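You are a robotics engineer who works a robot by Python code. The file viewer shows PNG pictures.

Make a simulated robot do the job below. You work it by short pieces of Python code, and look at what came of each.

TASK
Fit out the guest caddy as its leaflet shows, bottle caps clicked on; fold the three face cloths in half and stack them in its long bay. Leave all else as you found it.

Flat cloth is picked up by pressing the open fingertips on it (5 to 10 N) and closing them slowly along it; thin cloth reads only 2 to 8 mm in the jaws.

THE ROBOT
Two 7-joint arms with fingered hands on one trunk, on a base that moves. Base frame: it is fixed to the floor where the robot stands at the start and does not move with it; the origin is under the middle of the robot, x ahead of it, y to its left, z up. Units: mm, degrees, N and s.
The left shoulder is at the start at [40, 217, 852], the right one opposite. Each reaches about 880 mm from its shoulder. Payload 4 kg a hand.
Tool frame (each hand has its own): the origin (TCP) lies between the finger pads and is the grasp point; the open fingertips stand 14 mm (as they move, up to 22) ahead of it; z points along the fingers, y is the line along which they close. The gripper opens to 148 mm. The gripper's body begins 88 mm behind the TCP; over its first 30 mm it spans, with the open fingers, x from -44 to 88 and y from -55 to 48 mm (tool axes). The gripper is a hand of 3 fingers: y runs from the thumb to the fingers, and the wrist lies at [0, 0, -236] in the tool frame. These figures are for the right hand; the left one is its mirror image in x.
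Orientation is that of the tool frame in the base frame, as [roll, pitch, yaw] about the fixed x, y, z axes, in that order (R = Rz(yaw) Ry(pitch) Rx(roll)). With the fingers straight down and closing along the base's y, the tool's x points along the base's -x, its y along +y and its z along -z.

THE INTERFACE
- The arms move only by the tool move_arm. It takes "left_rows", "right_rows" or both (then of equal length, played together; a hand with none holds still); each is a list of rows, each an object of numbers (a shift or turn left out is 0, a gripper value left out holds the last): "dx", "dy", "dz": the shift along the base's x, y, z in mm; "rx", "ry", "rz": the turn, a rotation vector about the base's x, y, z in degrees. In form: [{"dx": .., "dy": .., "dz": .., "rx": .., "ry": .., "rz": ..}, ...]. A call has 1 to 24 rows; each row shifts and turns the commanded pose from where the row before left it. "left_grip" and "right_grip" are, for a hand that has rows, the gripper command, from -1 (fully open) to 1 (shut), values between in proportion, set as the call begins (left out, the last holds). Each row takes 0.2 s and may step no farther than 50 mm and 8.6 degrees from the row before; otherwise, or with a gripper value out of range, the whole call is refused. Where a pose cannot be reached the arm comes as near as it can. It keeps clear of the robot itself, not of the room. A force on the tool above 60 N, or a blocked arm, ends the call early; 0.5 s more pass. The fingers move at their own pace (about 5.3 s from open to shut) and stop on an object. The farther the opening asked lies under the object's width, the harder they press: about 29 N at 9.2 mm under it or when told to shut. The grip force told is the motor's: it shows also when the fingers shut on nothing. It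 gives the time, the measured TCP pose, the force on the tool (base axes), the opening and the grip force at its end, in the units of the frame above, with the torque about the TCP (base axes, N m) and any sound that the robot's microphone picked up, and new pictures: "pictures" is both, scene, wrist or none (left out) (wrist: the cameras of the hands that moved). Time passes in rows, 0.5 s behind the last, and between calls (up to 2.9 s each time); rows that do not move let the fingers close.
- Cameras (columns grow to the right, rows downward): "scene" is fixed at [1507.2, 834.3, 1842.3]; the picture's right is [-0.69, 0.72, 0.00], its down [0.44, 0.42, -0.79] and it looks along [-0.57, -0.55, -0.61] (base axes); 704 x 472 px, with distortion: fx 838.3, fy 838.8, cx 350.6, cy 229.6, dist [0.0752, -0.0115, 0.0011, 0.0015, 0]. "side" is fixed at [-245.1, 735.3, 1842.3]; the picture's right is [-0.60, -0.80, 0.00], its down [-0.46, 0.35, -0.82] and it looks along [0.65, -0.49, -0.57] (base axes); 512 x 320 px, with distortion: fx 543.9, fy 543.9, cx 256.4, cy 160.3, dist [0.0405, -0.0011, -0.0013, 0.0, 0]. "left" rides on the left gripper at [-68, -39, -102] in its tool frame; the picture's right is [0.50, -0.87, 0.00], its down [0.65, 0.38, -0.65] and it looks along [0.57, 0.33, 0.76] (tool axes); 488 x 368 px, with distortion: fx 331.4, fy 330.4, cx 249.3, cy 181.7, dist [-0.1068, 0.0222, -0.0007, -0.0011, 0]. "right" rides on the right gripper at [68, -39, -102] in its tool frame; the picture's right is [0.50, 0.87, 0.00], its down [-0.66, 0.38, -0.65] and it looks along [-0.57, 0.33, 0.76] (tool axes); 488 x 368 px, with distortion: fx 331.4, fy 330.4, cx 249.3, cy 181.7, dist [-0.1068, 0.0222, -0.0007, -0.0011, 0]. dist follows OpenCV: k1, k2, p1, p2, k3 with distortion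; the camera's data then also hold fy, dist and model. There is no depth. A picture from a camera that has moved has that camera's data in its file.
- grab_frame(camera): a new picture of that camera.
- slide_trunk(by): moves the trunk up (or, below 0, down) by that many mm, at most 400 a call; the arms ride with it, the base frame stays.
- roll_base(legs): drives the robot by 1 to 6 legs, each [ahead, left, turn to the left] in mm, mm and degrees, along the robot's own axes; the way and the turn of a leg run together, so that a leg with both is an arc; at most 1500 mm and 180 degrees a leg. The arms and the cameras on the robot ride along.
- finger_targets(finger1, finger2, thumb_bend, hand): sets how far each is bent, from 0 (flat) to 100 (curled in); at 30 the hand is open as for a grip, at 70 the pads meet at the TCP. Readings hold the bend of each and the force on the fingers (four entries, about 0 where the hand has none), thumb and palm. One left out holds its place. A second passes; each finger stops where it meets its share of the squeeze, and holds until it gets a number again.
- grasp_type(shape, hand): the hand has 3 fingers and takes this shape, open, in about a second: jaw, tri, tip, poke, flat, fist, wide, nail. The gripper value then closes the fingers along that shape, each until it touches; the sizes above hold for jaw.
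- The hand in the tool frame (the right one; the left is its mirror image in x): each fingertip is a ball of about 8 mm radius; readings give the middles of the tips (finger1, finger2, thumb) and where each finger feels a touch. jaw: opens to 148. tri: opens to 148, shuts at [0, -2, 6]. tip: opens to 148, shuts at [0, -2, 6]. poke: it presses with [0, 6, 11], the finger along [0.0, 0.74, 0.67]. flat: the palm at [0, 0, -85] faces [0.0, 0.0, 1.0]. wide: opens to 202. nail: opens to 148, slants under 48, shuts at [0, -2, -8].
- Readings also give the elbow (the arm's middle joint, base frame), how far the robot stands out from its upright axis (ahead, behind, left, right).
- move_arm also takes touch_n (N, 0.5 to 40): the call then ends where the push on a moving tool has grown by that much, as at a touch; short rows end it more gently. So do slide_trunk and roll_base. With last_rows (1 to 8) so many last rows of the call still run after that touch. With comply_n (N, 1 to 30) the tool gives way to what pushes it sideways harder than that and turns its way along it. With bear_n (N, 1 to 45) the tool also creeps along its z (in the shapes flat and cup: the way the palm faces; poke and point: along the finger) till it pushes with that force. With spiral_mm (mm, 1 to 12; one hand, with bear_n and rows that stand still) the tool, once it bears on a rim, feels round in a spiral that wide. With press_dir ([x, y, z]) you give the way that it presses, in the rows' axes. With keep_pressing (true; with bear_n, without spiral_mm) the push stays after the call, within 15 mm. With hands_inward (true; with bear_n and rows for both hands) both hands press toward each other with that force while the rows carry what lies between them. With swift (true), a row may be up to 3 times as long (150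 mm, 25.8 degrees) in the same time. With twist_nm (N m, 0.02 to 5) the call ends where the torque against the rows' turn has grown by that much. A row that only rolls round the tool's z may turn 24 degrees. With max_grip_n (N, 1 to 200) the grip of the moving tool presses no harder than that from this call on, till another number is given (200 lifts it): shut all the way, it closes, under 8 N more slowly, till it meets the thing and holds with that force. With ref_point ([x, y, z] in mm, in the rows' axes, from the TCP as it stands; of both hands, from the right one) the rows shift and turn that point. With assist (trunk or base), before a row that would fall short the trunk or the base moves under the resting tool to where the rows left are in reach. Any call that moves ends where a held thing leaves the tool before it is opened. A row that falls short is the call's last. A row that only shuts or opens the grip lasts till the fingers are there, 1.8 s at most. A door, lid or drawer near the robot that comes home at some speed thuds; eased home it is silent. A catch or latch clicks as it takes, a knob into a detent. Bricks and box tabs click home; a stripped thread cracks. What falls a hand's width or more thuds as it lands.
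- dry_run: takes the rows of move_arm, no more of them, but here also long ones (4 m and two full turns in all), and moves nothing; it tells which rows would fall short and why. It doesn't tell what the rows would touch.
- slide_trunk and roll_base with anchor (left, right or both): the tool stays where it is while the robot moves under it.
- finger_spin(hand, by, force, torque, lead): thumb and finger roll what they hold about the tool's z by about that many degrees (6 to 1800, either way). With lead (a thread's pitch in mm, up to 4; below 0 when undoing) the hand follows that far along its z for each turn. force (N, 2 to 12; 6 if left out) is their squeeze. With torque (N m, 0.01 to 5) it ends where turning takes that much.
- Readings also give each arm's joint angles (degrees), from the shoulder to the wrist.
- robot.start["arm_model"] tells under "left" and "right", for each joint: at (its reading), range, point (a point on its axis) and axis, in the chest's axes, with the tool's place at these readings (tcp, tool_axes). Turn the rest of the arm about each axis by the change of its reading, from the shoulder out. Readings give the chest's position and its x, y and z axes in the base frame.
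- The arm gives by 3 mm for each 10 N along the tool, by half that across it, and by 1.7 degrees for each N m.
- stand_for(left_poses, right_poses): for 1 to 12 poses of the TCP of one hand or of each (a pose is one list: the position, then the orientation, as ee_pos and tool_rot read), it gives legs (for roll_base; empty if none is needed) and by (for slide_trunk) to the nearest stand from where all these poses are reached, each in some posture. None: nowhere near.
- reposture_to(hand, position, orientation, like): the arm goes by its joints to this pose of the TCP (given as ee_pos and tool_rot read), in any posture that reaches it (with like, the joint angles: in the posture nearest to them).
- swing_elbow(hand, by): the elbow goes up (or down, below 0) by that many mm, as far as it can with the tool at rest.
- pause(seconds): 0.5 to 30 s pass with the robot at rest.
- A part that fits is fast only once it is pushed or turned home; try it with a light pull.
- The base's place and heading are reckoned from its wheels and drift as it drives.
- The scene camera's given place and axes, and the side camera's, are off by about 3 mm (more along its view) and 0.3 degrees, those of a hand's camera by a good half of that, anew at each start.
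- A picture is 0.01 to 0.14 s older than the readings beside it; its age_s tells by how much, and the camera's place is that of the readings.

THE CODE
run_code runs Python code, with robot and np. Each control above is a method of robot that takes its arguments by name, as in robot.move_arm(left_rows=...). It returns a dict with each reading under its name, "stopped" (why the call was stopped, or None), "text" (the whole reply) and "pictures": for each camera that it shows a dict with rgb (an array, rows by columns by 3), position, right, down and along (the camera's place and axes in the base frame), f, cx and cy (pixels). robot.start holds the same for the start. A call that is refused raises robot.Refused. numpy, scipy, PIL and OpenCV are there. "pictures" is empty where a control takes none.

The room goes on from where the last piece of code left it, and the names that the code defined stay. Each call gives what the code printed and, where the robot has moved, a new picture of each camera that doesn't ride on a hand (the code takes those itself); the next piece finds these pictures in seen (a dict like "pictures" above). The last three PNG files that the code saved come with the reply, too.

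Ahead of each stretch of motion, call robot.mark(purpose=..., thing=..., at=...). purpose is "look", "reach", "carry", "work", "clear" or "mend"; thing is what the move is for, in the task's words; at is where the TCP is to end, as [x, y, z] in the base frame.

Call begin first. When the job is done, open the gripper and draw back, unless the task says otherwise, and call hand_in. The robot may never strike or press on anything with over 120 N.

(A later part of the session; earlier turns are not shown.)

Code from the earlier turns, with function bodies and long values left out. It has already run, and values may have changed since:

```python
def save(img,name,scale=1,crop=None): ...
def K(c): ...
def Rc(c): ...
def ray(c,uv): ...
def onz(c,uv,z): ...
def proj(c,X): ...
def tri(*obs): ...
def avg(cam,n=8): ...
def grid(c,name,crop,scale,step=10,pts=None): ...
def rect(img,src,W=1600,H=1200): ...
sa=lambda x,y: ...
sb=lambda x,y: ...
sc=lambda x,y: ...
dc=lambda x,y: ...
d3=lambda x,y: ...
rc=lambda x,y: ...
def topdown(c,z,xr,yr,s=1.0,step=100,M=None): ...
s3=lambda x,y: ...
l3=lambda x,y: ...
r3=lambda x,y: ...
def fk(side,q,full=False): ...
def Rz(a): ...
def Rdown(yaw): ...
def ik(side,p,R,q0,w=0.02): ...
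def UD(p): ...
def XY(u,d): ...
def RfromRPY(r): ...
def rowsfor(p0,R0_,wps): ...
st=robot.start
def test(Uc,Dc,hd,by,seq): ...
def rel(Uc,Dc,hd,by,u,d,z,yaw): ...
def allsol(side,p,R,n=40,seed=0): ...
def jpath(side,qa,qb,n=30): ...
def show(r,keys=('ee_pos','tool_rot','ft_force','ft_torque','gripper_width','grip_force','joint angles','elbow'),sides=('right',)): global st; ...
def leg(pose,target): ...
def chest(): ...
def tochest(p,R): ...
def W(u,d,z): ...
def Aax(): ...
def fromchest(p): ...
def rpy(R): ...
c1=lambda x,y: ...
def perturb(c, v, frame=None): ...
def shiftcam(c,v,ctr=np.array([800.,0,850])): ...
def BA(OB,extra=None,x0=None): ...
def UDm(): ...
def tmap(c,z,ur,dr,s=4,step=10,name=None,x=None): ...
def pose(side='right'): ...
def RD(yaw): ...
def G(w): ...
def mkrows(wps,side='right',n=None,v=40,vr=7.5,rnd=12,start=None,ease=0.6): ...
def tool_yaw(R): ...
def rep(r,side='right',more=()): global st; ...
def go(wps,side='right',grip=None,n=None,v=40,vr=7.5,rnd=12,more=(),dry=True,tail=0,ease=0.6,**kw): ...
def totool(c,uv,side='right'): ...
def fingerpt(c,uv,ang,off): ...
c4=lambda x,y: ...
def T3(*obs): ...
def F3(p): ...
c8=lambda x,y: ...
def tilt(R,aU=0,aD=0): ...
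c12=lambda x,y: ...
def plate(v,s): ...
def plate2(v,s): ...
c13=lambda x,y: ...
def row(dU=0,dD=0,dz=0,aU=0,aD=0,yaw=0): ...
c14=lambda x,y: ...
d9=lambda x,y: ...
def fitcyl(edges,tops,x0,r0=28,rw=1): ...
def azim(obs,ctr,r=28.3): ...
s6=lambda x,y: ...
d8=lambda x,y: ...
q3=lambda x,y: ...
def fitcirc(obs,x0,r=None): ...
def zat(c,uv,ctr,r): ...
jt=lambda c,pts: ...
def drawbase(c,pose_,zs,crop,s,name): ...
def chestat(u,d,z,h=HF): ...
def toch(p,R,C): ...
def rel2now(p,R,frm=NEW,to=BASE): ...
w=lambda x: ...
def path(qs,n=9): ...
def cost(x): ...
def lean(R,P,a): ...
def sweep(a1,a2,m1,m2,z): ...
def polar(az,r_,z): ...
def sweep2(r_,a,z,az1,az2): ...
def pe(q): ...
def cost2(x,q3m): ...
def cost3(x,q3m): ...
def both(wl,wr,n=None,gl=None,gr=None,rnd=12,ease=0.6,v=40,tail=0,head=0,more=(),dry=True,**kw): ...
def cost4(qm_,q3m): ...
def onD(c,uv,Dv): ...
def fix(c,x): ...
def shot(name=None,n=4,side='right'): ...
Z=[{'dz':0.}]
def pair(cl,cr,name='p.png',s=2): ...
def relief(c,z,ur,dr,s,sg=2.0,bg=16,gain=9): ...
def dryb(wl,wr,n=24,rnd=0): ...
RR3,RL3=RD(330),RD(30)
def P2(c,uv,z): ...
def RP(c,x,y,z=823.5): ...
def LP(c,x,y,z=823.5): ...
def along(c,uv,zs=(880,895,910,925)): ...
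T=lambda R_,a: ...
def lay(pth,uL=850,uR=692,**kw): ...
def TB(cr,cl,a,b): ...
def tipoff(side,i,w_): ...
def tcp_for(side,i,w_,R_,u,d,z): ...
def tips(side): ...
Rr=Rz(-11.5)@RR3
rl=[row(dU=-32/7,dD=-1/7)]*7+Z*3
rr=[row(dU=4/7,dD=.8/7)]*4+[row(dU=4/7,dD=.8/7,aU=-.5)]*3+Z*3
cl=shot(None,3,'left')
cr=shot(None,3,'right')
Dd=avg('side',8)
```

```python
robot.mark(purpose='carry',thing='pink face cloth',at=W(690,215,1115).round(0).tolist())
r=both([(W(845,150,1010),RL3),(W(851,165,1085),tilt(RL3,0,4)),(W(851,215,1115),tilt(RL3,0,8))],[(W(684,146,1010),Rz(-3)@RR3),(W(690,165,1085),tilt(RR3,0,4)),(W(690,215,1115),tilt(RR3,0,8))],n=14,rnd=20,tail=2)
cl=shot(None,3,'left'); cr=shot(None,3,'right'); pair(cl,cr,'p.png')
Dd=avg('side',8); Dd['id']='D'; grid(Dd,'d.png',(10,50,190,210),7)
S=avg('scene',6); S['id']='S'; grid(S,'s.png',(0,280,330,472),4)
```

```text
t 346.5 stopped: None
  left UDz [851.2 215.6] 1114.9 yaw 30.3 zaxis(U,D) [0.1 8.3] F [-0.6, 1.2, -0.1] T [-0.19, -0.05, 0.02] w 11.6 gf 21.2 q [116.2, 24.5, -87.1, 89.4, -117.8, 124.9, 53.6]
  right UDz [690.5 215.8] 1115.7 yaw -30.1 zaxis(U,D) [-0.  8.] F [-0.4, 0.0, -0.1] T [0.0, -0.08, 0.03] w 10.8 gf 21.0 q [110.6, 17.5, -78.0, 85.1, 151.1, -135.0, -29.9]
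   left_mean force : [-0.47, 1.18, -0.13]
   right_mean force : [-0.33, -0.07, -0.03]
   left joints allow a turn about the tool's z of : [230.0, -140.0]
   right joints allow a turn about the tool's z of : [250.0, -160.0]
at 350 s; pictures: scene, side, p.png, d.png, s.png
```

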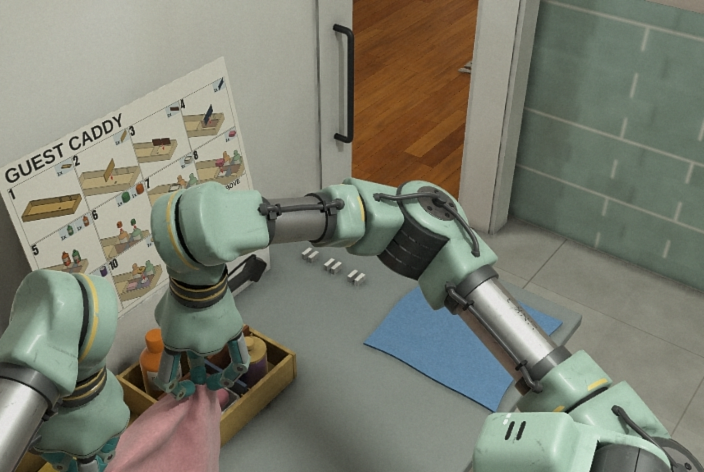

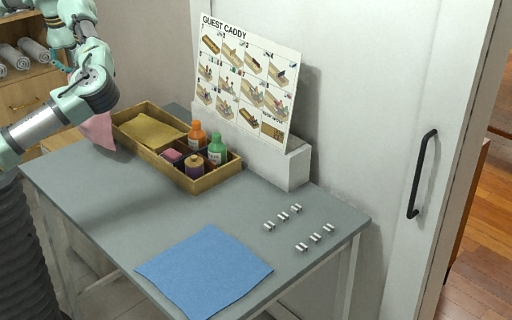

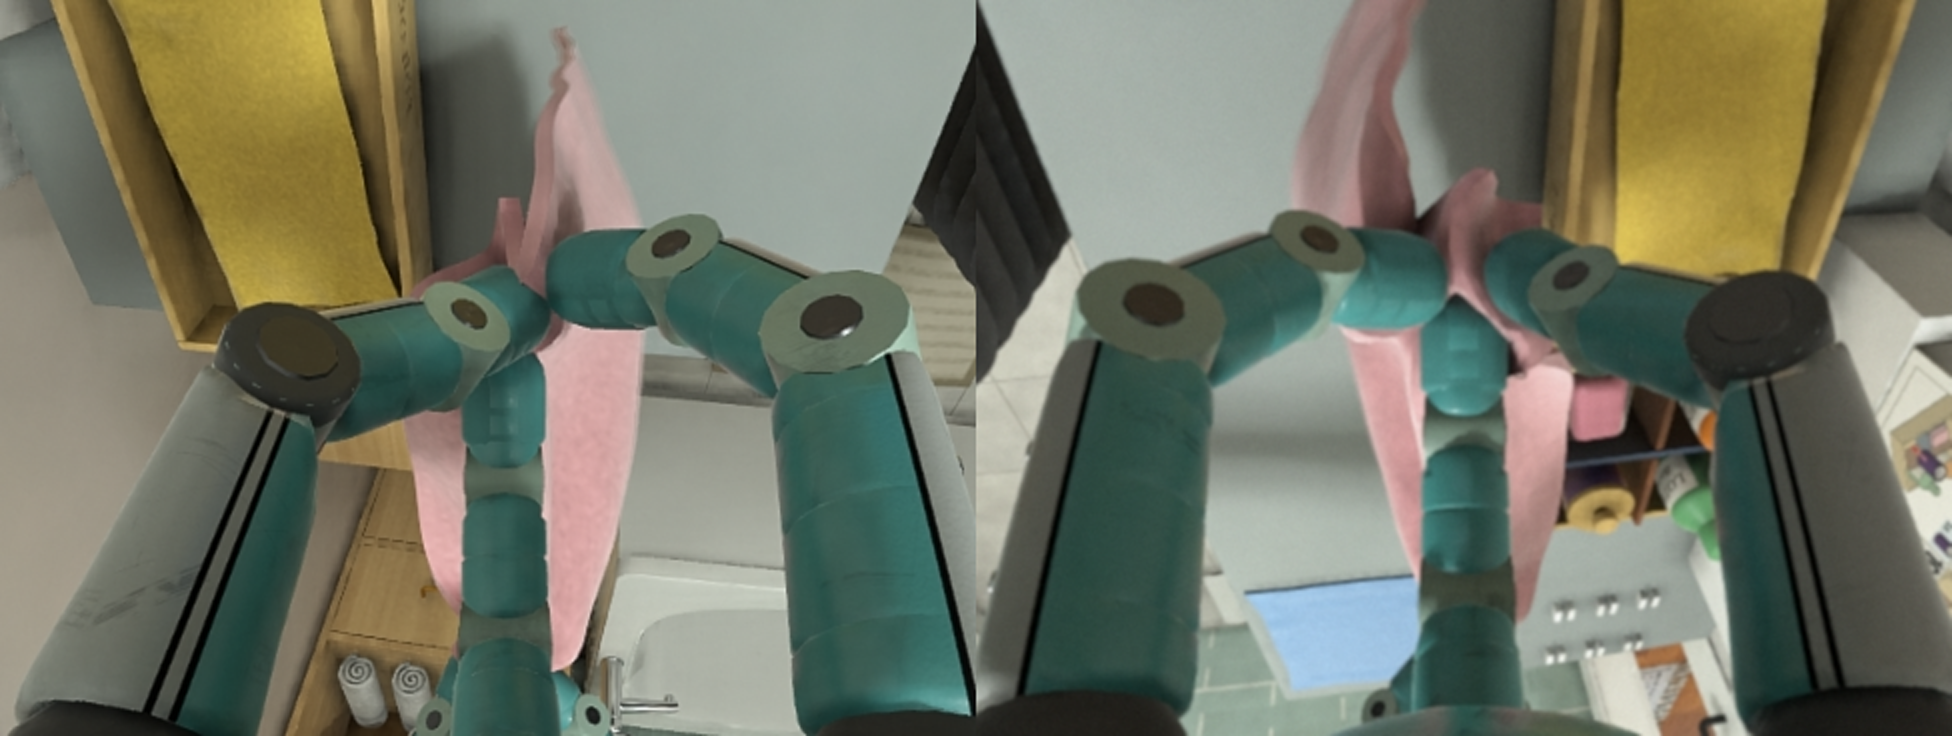

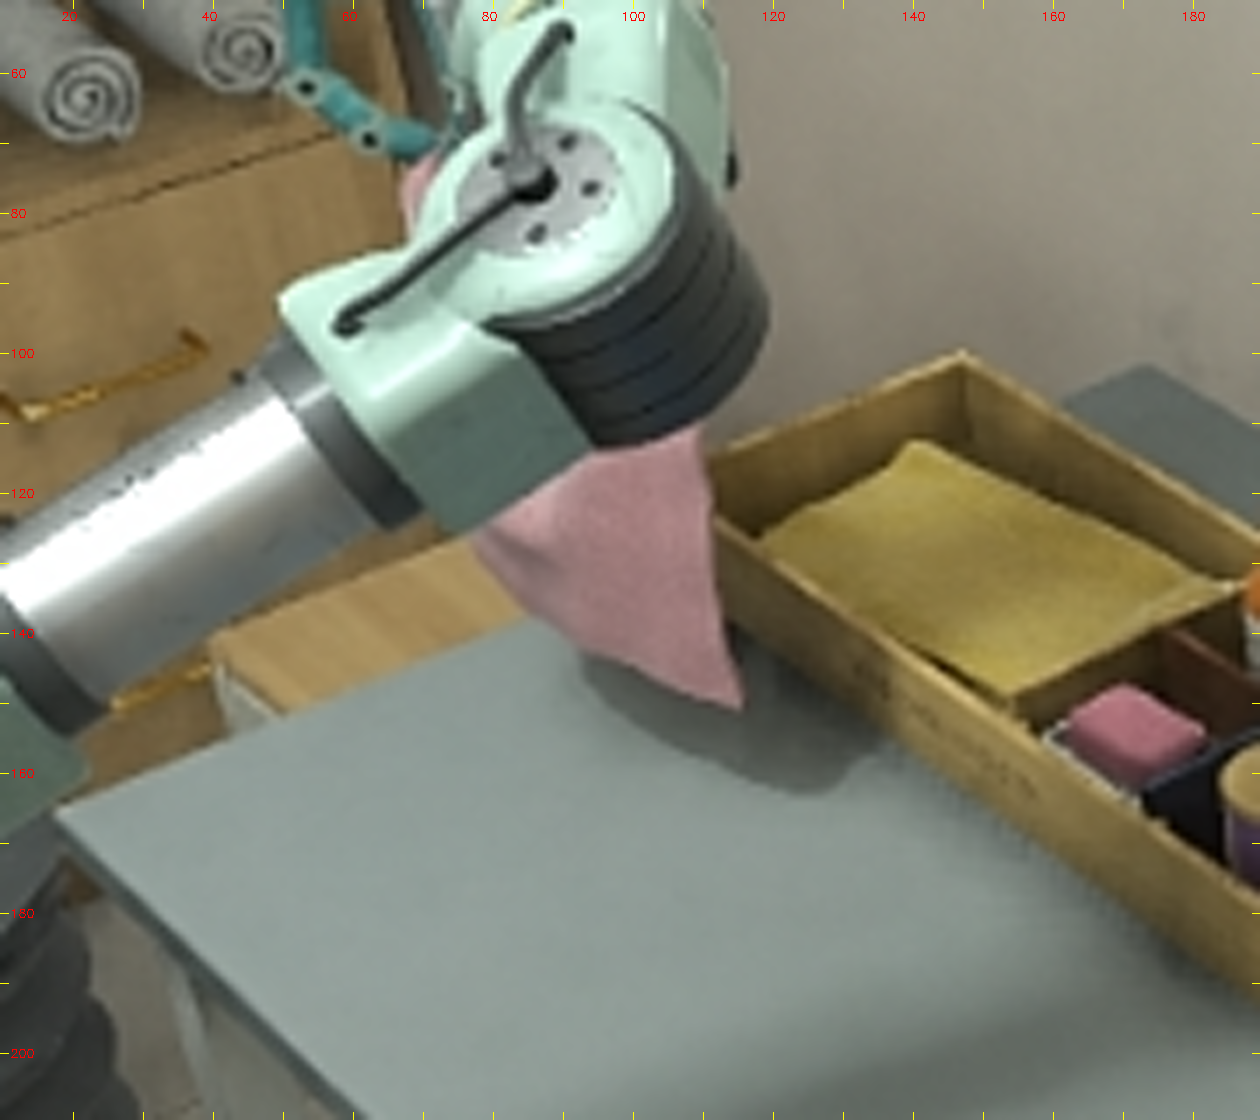

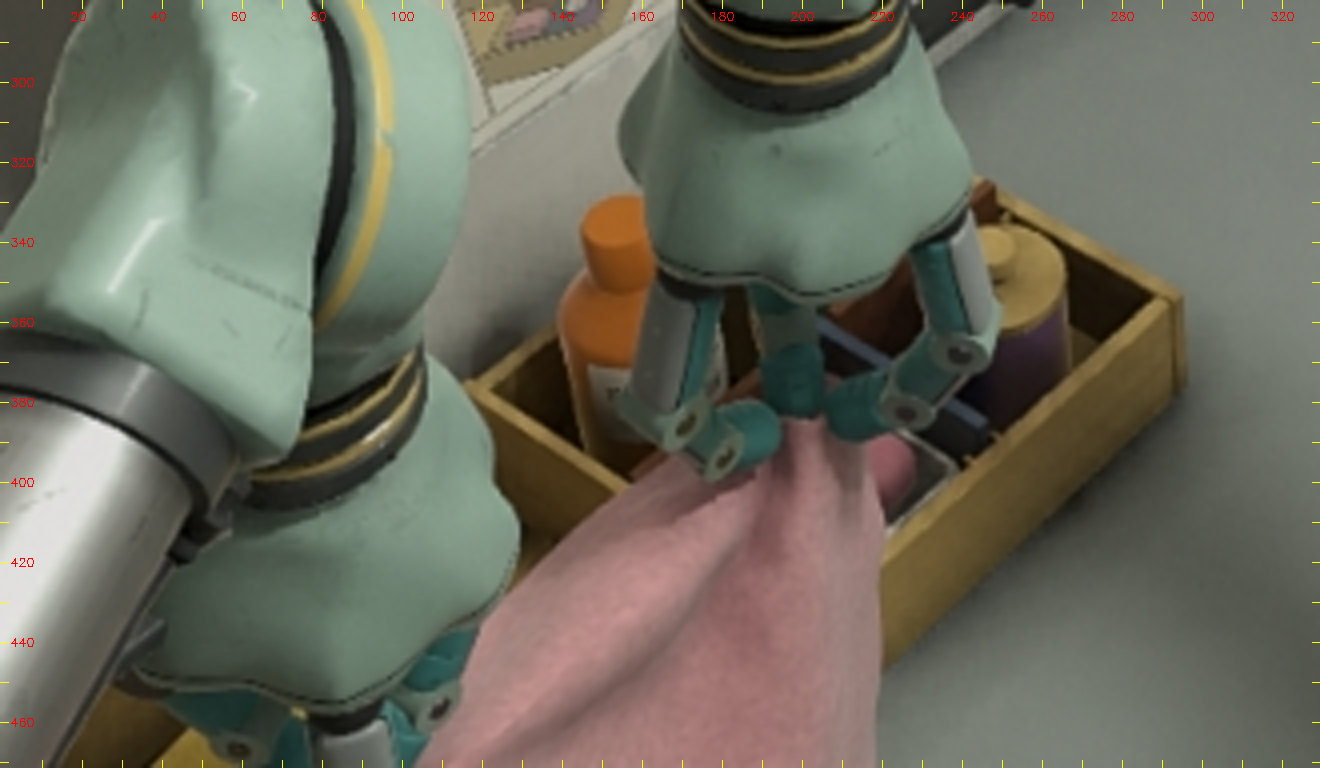

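```python
print('BR',T3((cr,(280,13.5)),(Dd,(115.4,151))))
X=T3((cr,(280,13.5)),(Dd,(115.4,151)))
for px in [(115.4,151),(108,148.5),(100,144.5),(92,141.5),(85,136),(77.5,127)]:
    print(px,[P2(Dd,px,z) for z in (X[1]-10,X[1],X[1]+15)])
grid(cl,'l.png',(100,0,340,240),6); grid(cr,'r.png',(170,0,370,240),6)
```

```text
BR (array([688.6, 220.5]), np.float64(890.5), [0.7, 0.7])
(115.4, 151) [array([702.1, 228. ]), array([688.2, 221.1]), array([667.4, 210.8])]
(108, 148.5) [array([730.4, 218.7]), array([716.2, 211.9]), array([695. , 201.8])]
(100, 144.5) [array([768.1, 212.5]), array([753.5, 205.8]), array([731.7, 195.7])]
(92, 141.5) [array([801.3, 203.1]), array([786.4, 196.5]), array([764. , 186.6])]
(85, 136) [array([846.3, 203.6]), array([830.9, 196.9]), array([807.9, 187. ])]
(77.5, 127) [array([914. , 213.9]), array([897.9, 207.1]), array([873.8, 197. ])]
at 350 s; pictures: l.png, r.png
```

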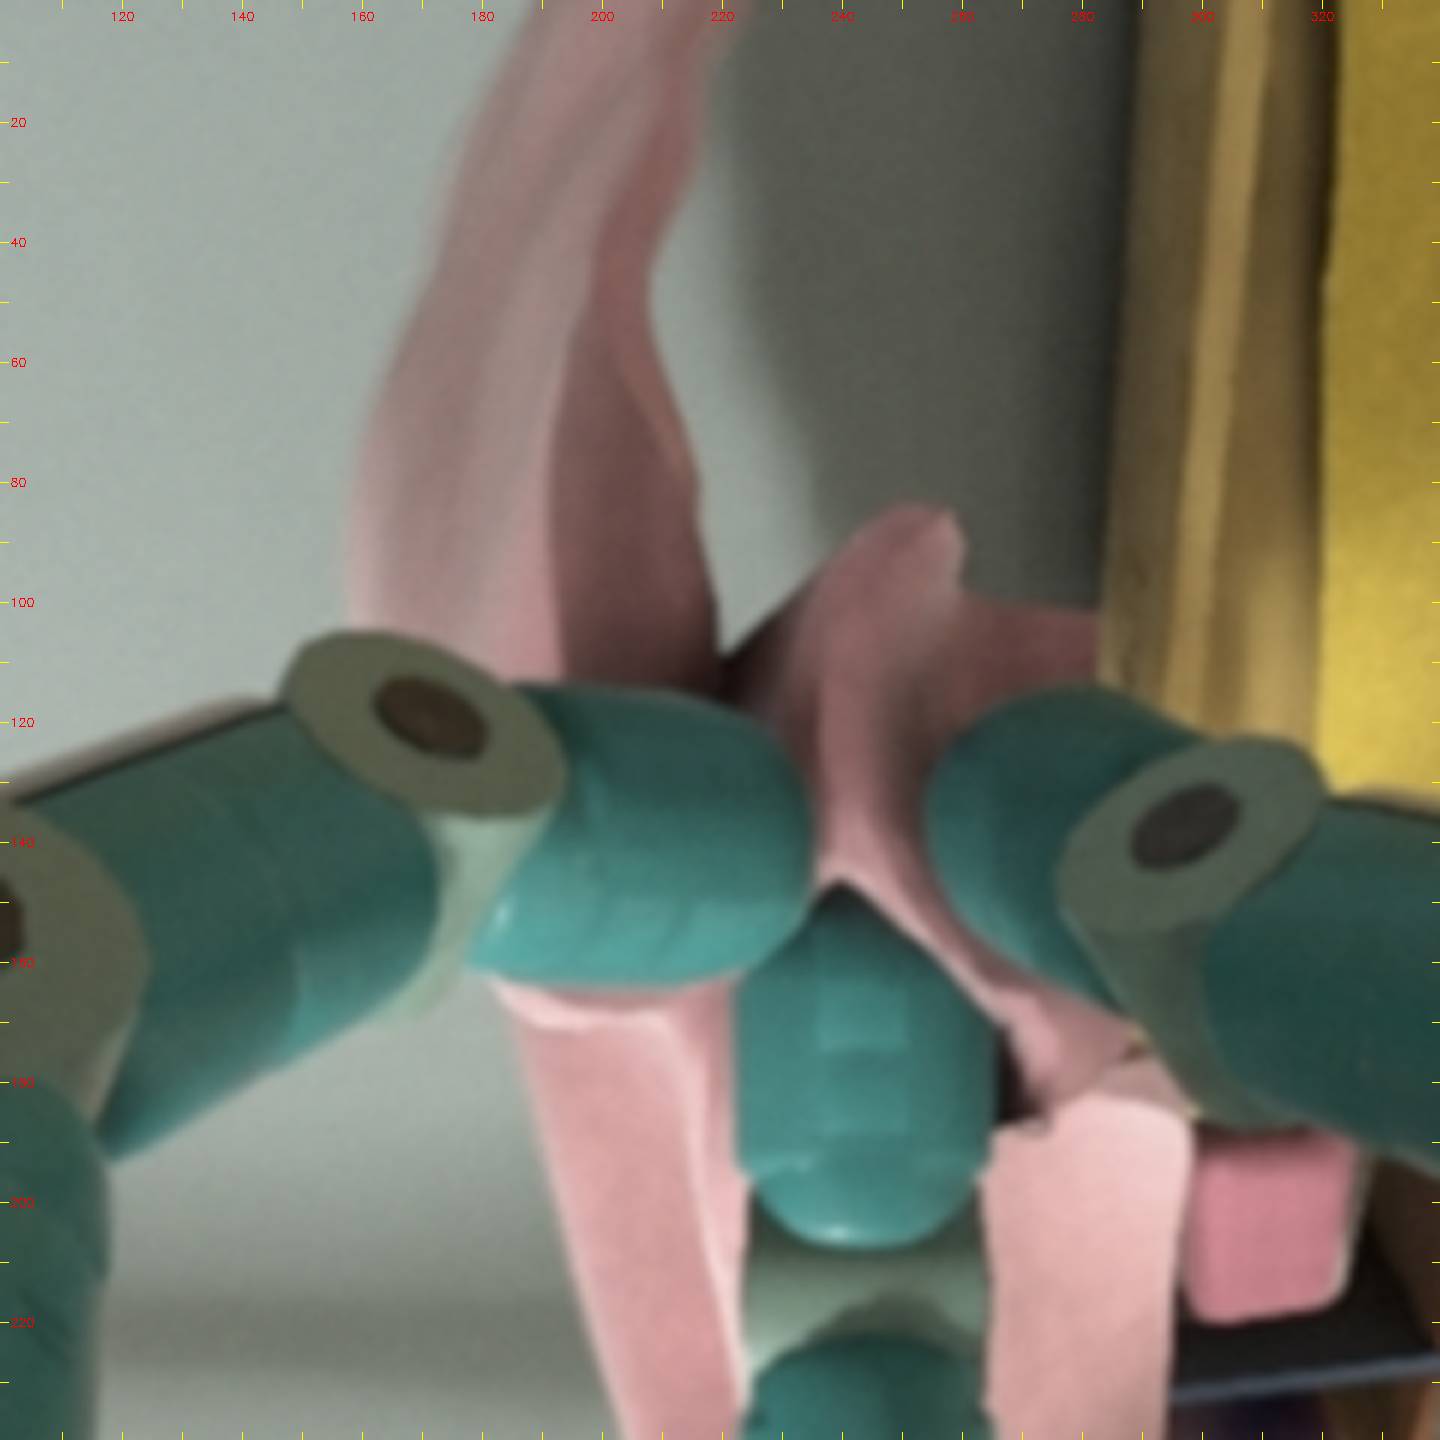

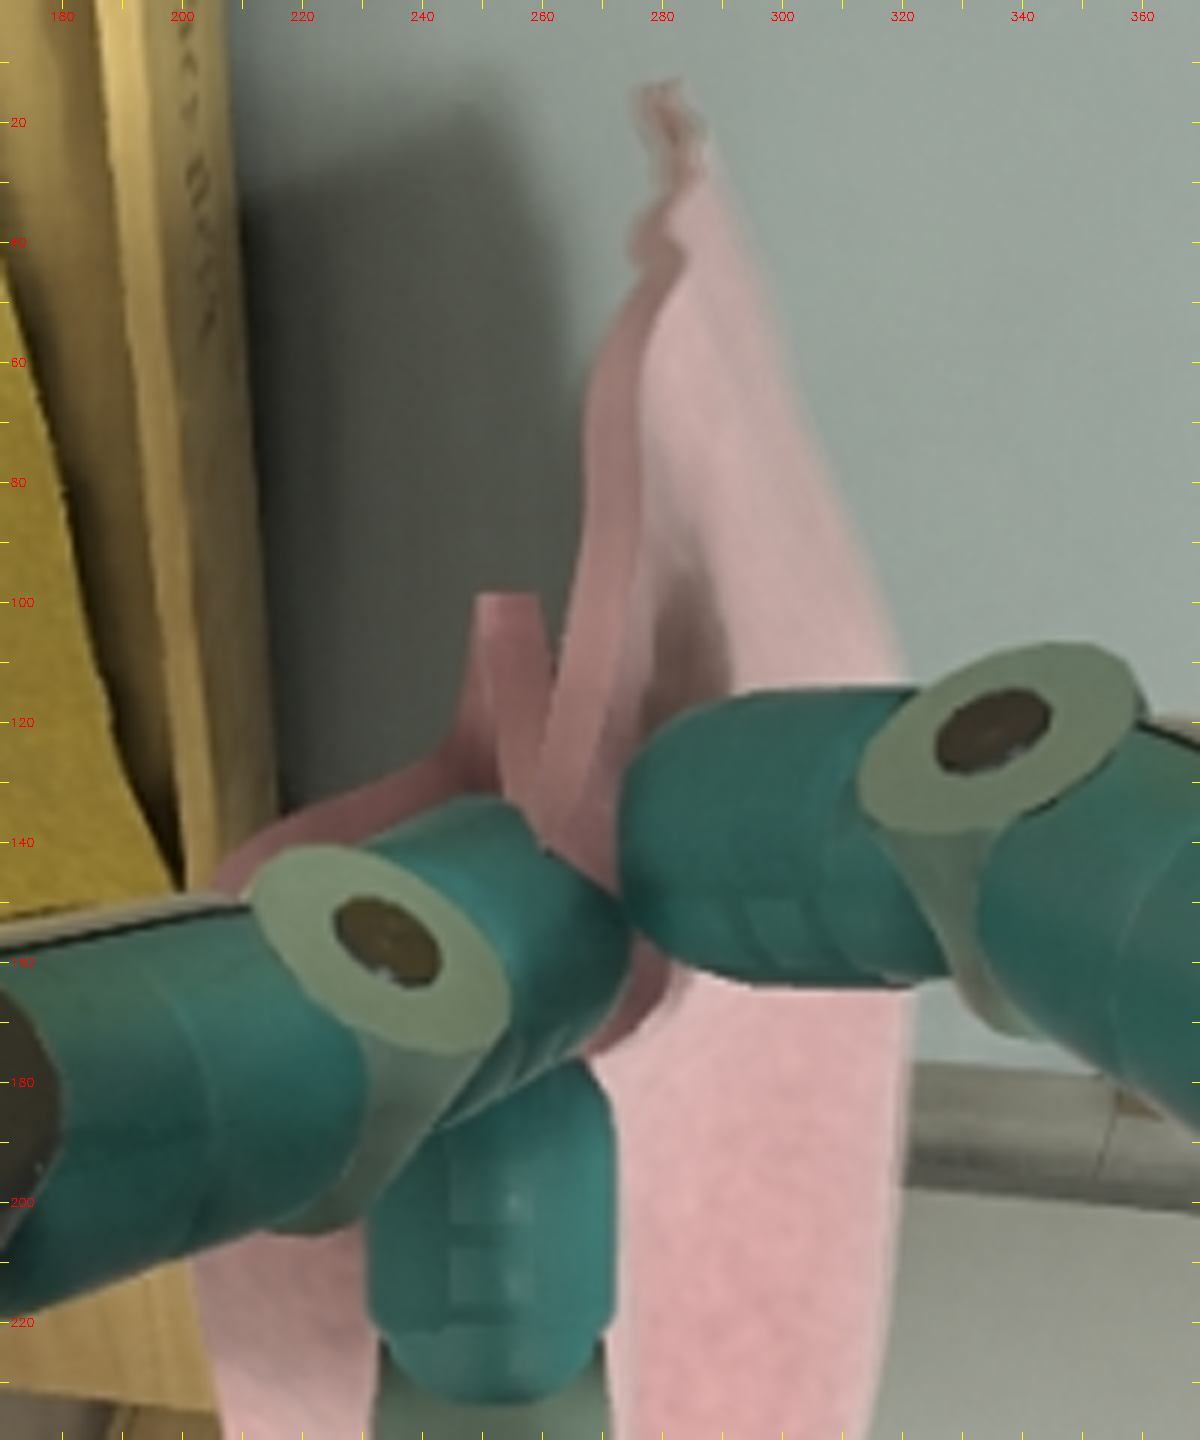

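```python
for t in (20,26,32):
    print(t,dryb([(W(845,482,1066),tilt(RL3,0,t))],[(W(655,482,1066),tilt(RR3,0,t))])[:3])
robot.mark(purpose='carry',thing='pink face cloth',at=W(658,420,1112).round(0).tolist())
r=both([(W(843,420,1112),tilt(RL3,0,20))],[(W(658,420,1112),tilt(RR3,0,20))],n=12,tail=3,ease=0.75)
cl=shot(None,3,'left'); cr=shot(None,3,'right'); pair(cl,cr,'p.png')
Dd=avg('side',8); Dd['id']='D'; grid(Dd,'d.png',(70,20,220,170),7)
S=avg('scene',6); S['id']='S'; grid(S,'s.png',(0,240,300,472),4)
```

```text
20 ['left hand would fall short: row 19, 20, 21, 22, 23, 24 (row 19: the arm is stretched; short by 8.0 mm and 0.0 degrees; no clear posture reaches the last pose from here; it does with the base 100.0 mm ahead and 0.0 to the left; it does with the tool turned by [', 'right hand would fall short: row 18, 19, 20, 21, 22, 23 (row 18: the arm is stretched; short by 5.0 mm and 0.0 degrees; no clear posture reaches the last pose from here; it does with the base 100.0 mm ahead and 0.0 to the left; it does with the tool turned by ']
26 ['left hand would fall short: row 22, 23, 24 (row 22: the arm is stretched; short by 11.0 mm and 1.0 degrees; the last pose is in reach with the trunk moved by 150.0 mm; with assist the robot looks for a place from which the rows are in reach)', 'right hand would fall short: row 21, 22, 23, 24 (row 21: the arm is stretched; short by 10.0 mm and 1.0 degrees; no clear posture reaches the last pose from here; it does with the base 100.0 mm ahead and 0.0 to the left; it does with the tool turned by [-28.0,']
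32 ['every row is in reach']
t 353.1 stopped: None
  left UDz [840.3 423.7] 1112.7 yaw 31.4 zaxis(U,D) [-0.4 19.3] F [-5.2, 0.8, 0.0] T [-0.24, -0.01, 0.03] w 11.2 gf 20.5 q [110.7, -3.0, -94.2, 18.2, -120.4, 108.5, 16.8]
  right UDz [660.2 422.3] 1110.4 yaw -31.6 zaxis(U,D) [ 0.2 19.6] F [3.5, 0.0, -0.2] T [0.1, -0.21, 0.12] w 10.8 gf 21.0 q [109.2, -10.2, -60.5, 3.5, 96.3, -110.3, -101.6]
   left_mean force : [-4.54, 0.35, -0.04]
   right_mean force : [2.95, -0.23, -0.63]
   left joints allow a turn about the tool's z of : [190.0, -160.0]
   right joints allow a turn about the tool's z of : [0.0, 0.0]
at 354 s; pictures: scene, side, p.png, d.png, s.png
```

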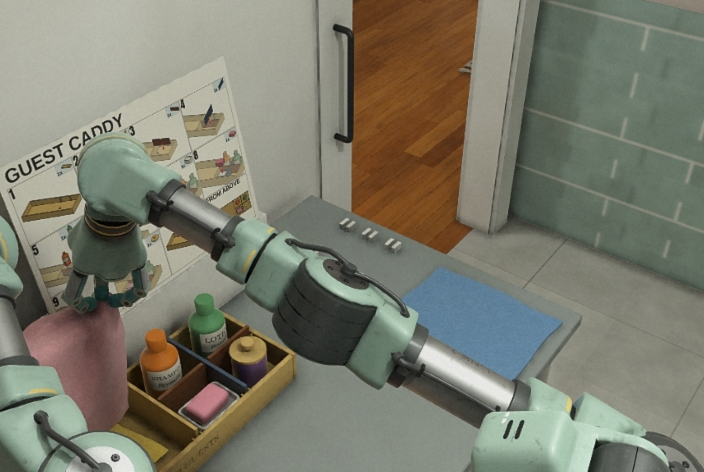

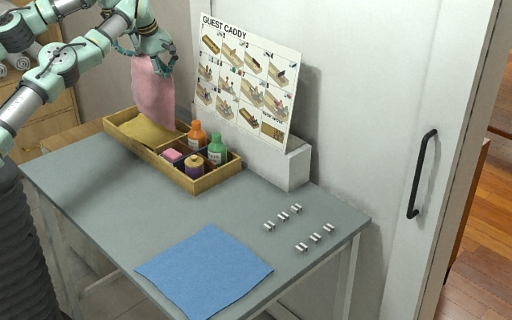

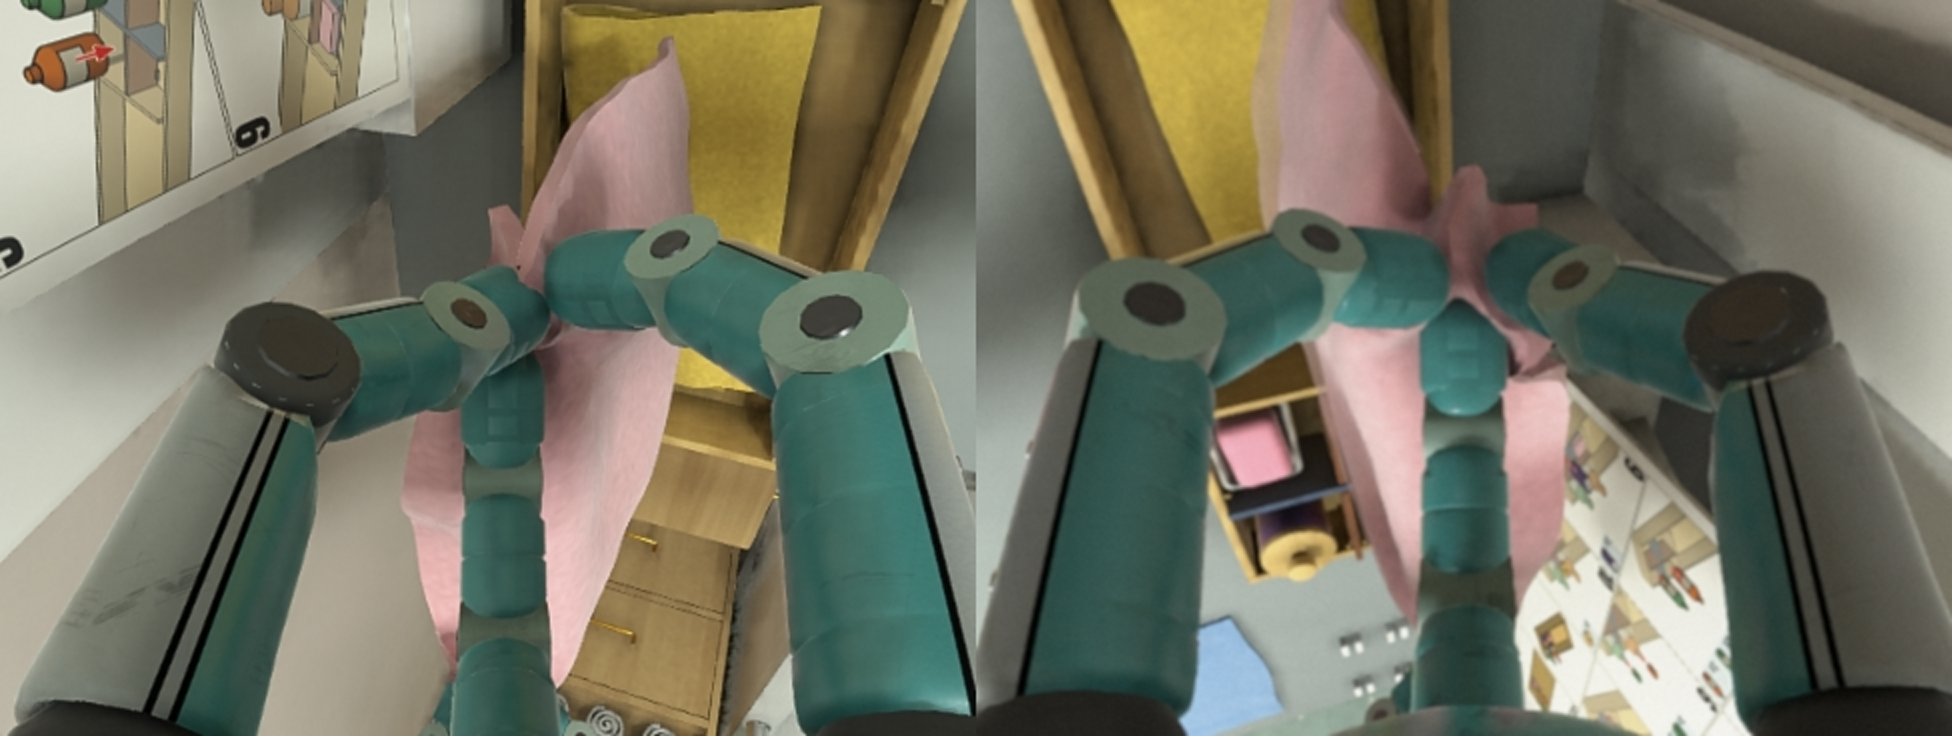

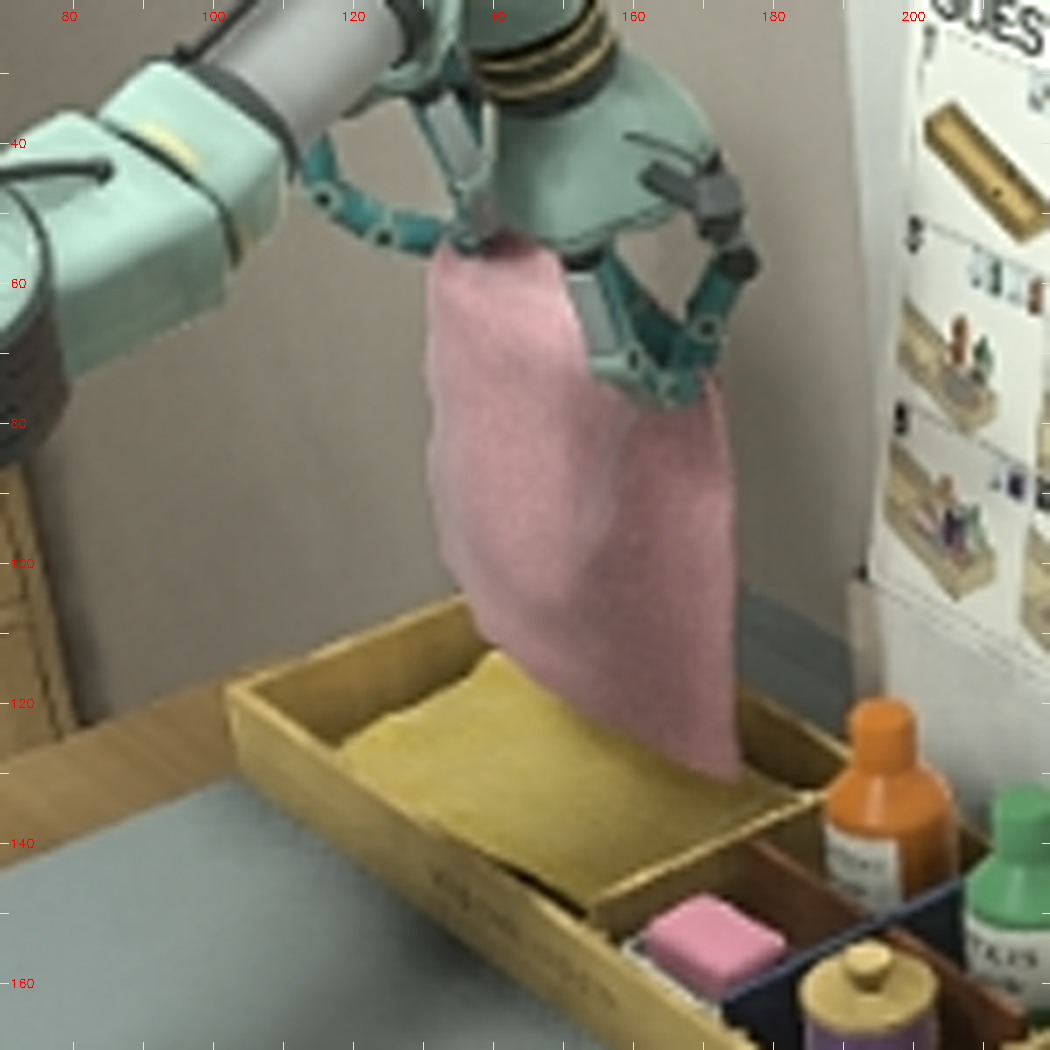

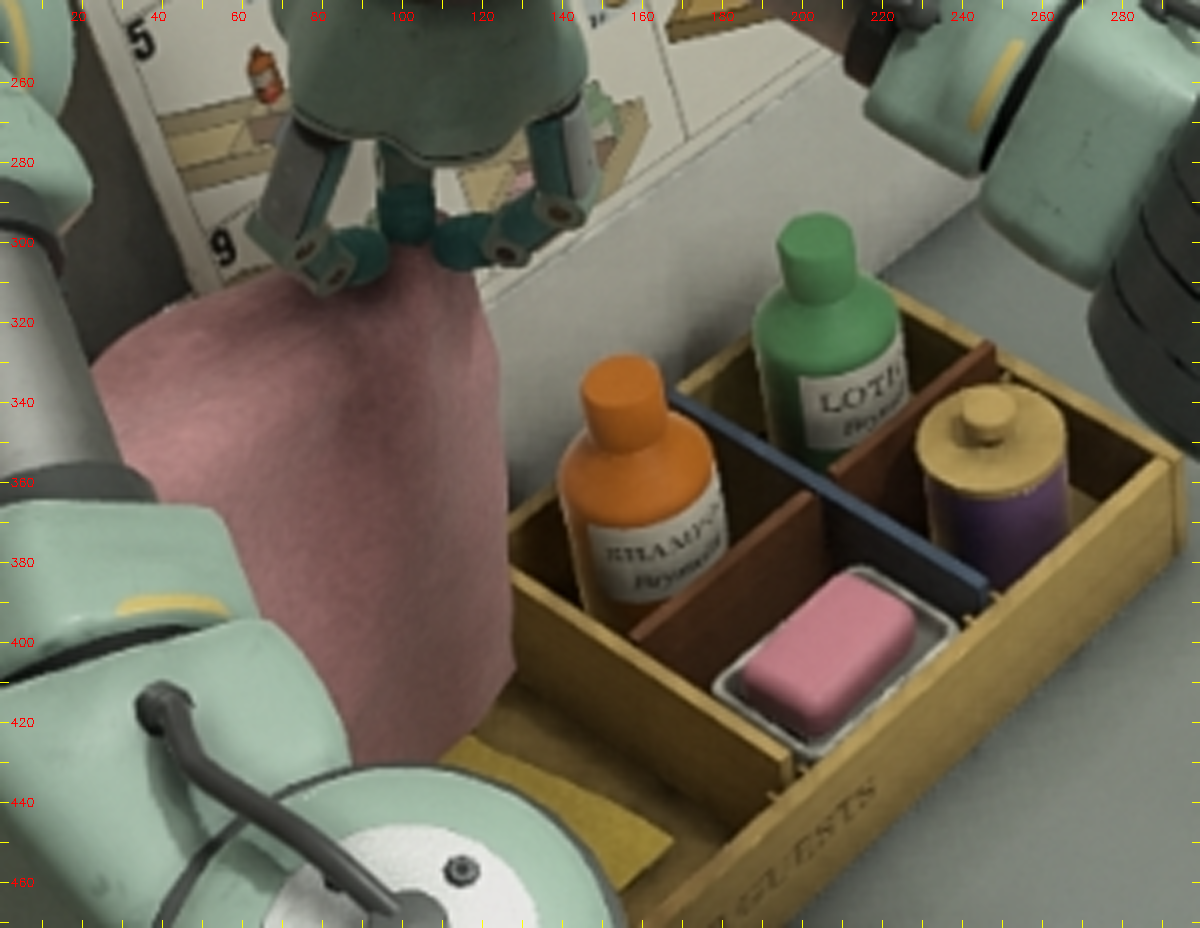

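```python
X=T3((cr,(334,19)),(Dd,(175,131)),(S,(128,406.5))); print('BR',X)
for px in [(175,131),(166,129),(156,123),(146,117),(138,110.5)]:
    print(px,[P2(Dd,px,z) for z in (X[1]-8,X[1],X[1]+8)])
for t in (30,33,36):
    print(t,dryb([(W(836,482,1066),tilt(RL3,0,t))],[(W(660,482,1066),tilt(RR3,0,t))])[:3])
print(st['right_elbow'] if 'right_elbow' in st else [k for k in st if 'elbow' in k])
```

```text
BR (array([655.8, 424. ]), np.float64(892.0), [2.9, 2.0, 1.5])
(175, 131) [array([664.1, 431.7]), array([653.3, 424.5]), array([642.5, 417.2])]
(166, 129) [array([694.9, 417.6]), array([683.9, 410.5]), array([672.8, 403.4])]
(156, 123) [array([749.8, 416. ]), array([738.2, 408.9]), array([726.7, 401.8])]
(146, 117) [array([806.4, 414.3]), array([794.4, 407.2]), array([782.4, 400.1])]
(138, 110.5) [array([863.3, 419.6]), array([850.8, 412.5]), array([838.3, 405.4])]
30 ['right hand would fall short: row 16 (row 16: the arm is stretched; short by 5.0 mm and 0.0 degrees; the last pose is in reach with the trunk moved by 50.0 mm; with assist the robot looks for a place from which the rows are in reach)']
33 ['every row is in reach']
36 ['every row is in reach']
[1063.0, 397.0, 1252.0]
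at 354 s; pictures: scene, side
```

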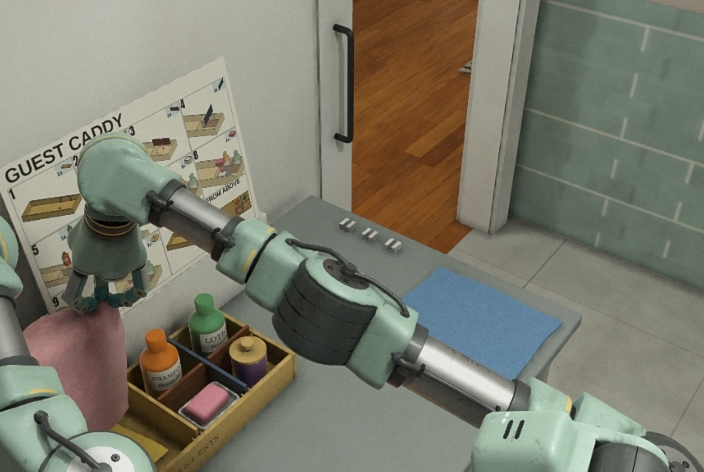

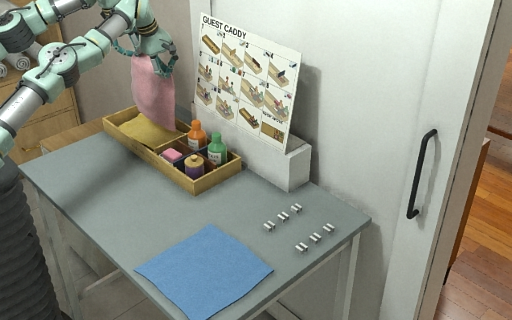

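```python
robot.mark(purpose='work',thing='pink face cloth',at=W(656,430,1020).round(0).tolist())
r=lay([(450,1092,29),(481,1064,36),(430,1020,28)],uL=832,uR=656,n=18,rnd=5)
cl=shot(None,3,'left'); cr=shot(None,3,'right'); pair(cl,cr,'p.png')
Dd=avg('side',8); Dd['id']='D'; grid(Dd,'d.png',(70,20,220,170),7)
S=avg('scene',6); S['id']='S'; grid(S,'s.png',(0,240,300,472),4)
```

```text
t 357.9 stopped: None
  left UDz [833.2 427.3] 1019.4 yaw 33.3 zaxis(U,D) [ 0.2 27.2] F [-4.0, 0.1, -0.3] T [-0.13, -0.04, 0.04] w 11.2 gf 20.9 q [101.4, 12.4, -90.7, 58.7, -130.5, 93.1, 50.6]
  right UDz [655.2 428.3] 1019.6 yaw -33.0 zaxis(U,D) [-0.1 27. ] F [2.0, -0.1, -0.5] T [0.05, -0.22, 0.18] w 10.8 gf 21.7 q [89.8, 9.9, -62.8, 57.6, 91.3, -111.2, -74.2]
   left joints allow a turn about the tool's z of : [230.0, -130.0]
   right joints allow a turn about the tool's z of : [240.0, -90.0]
at 358 s; pictures: scene, side, p.png, d.png, s.png
```

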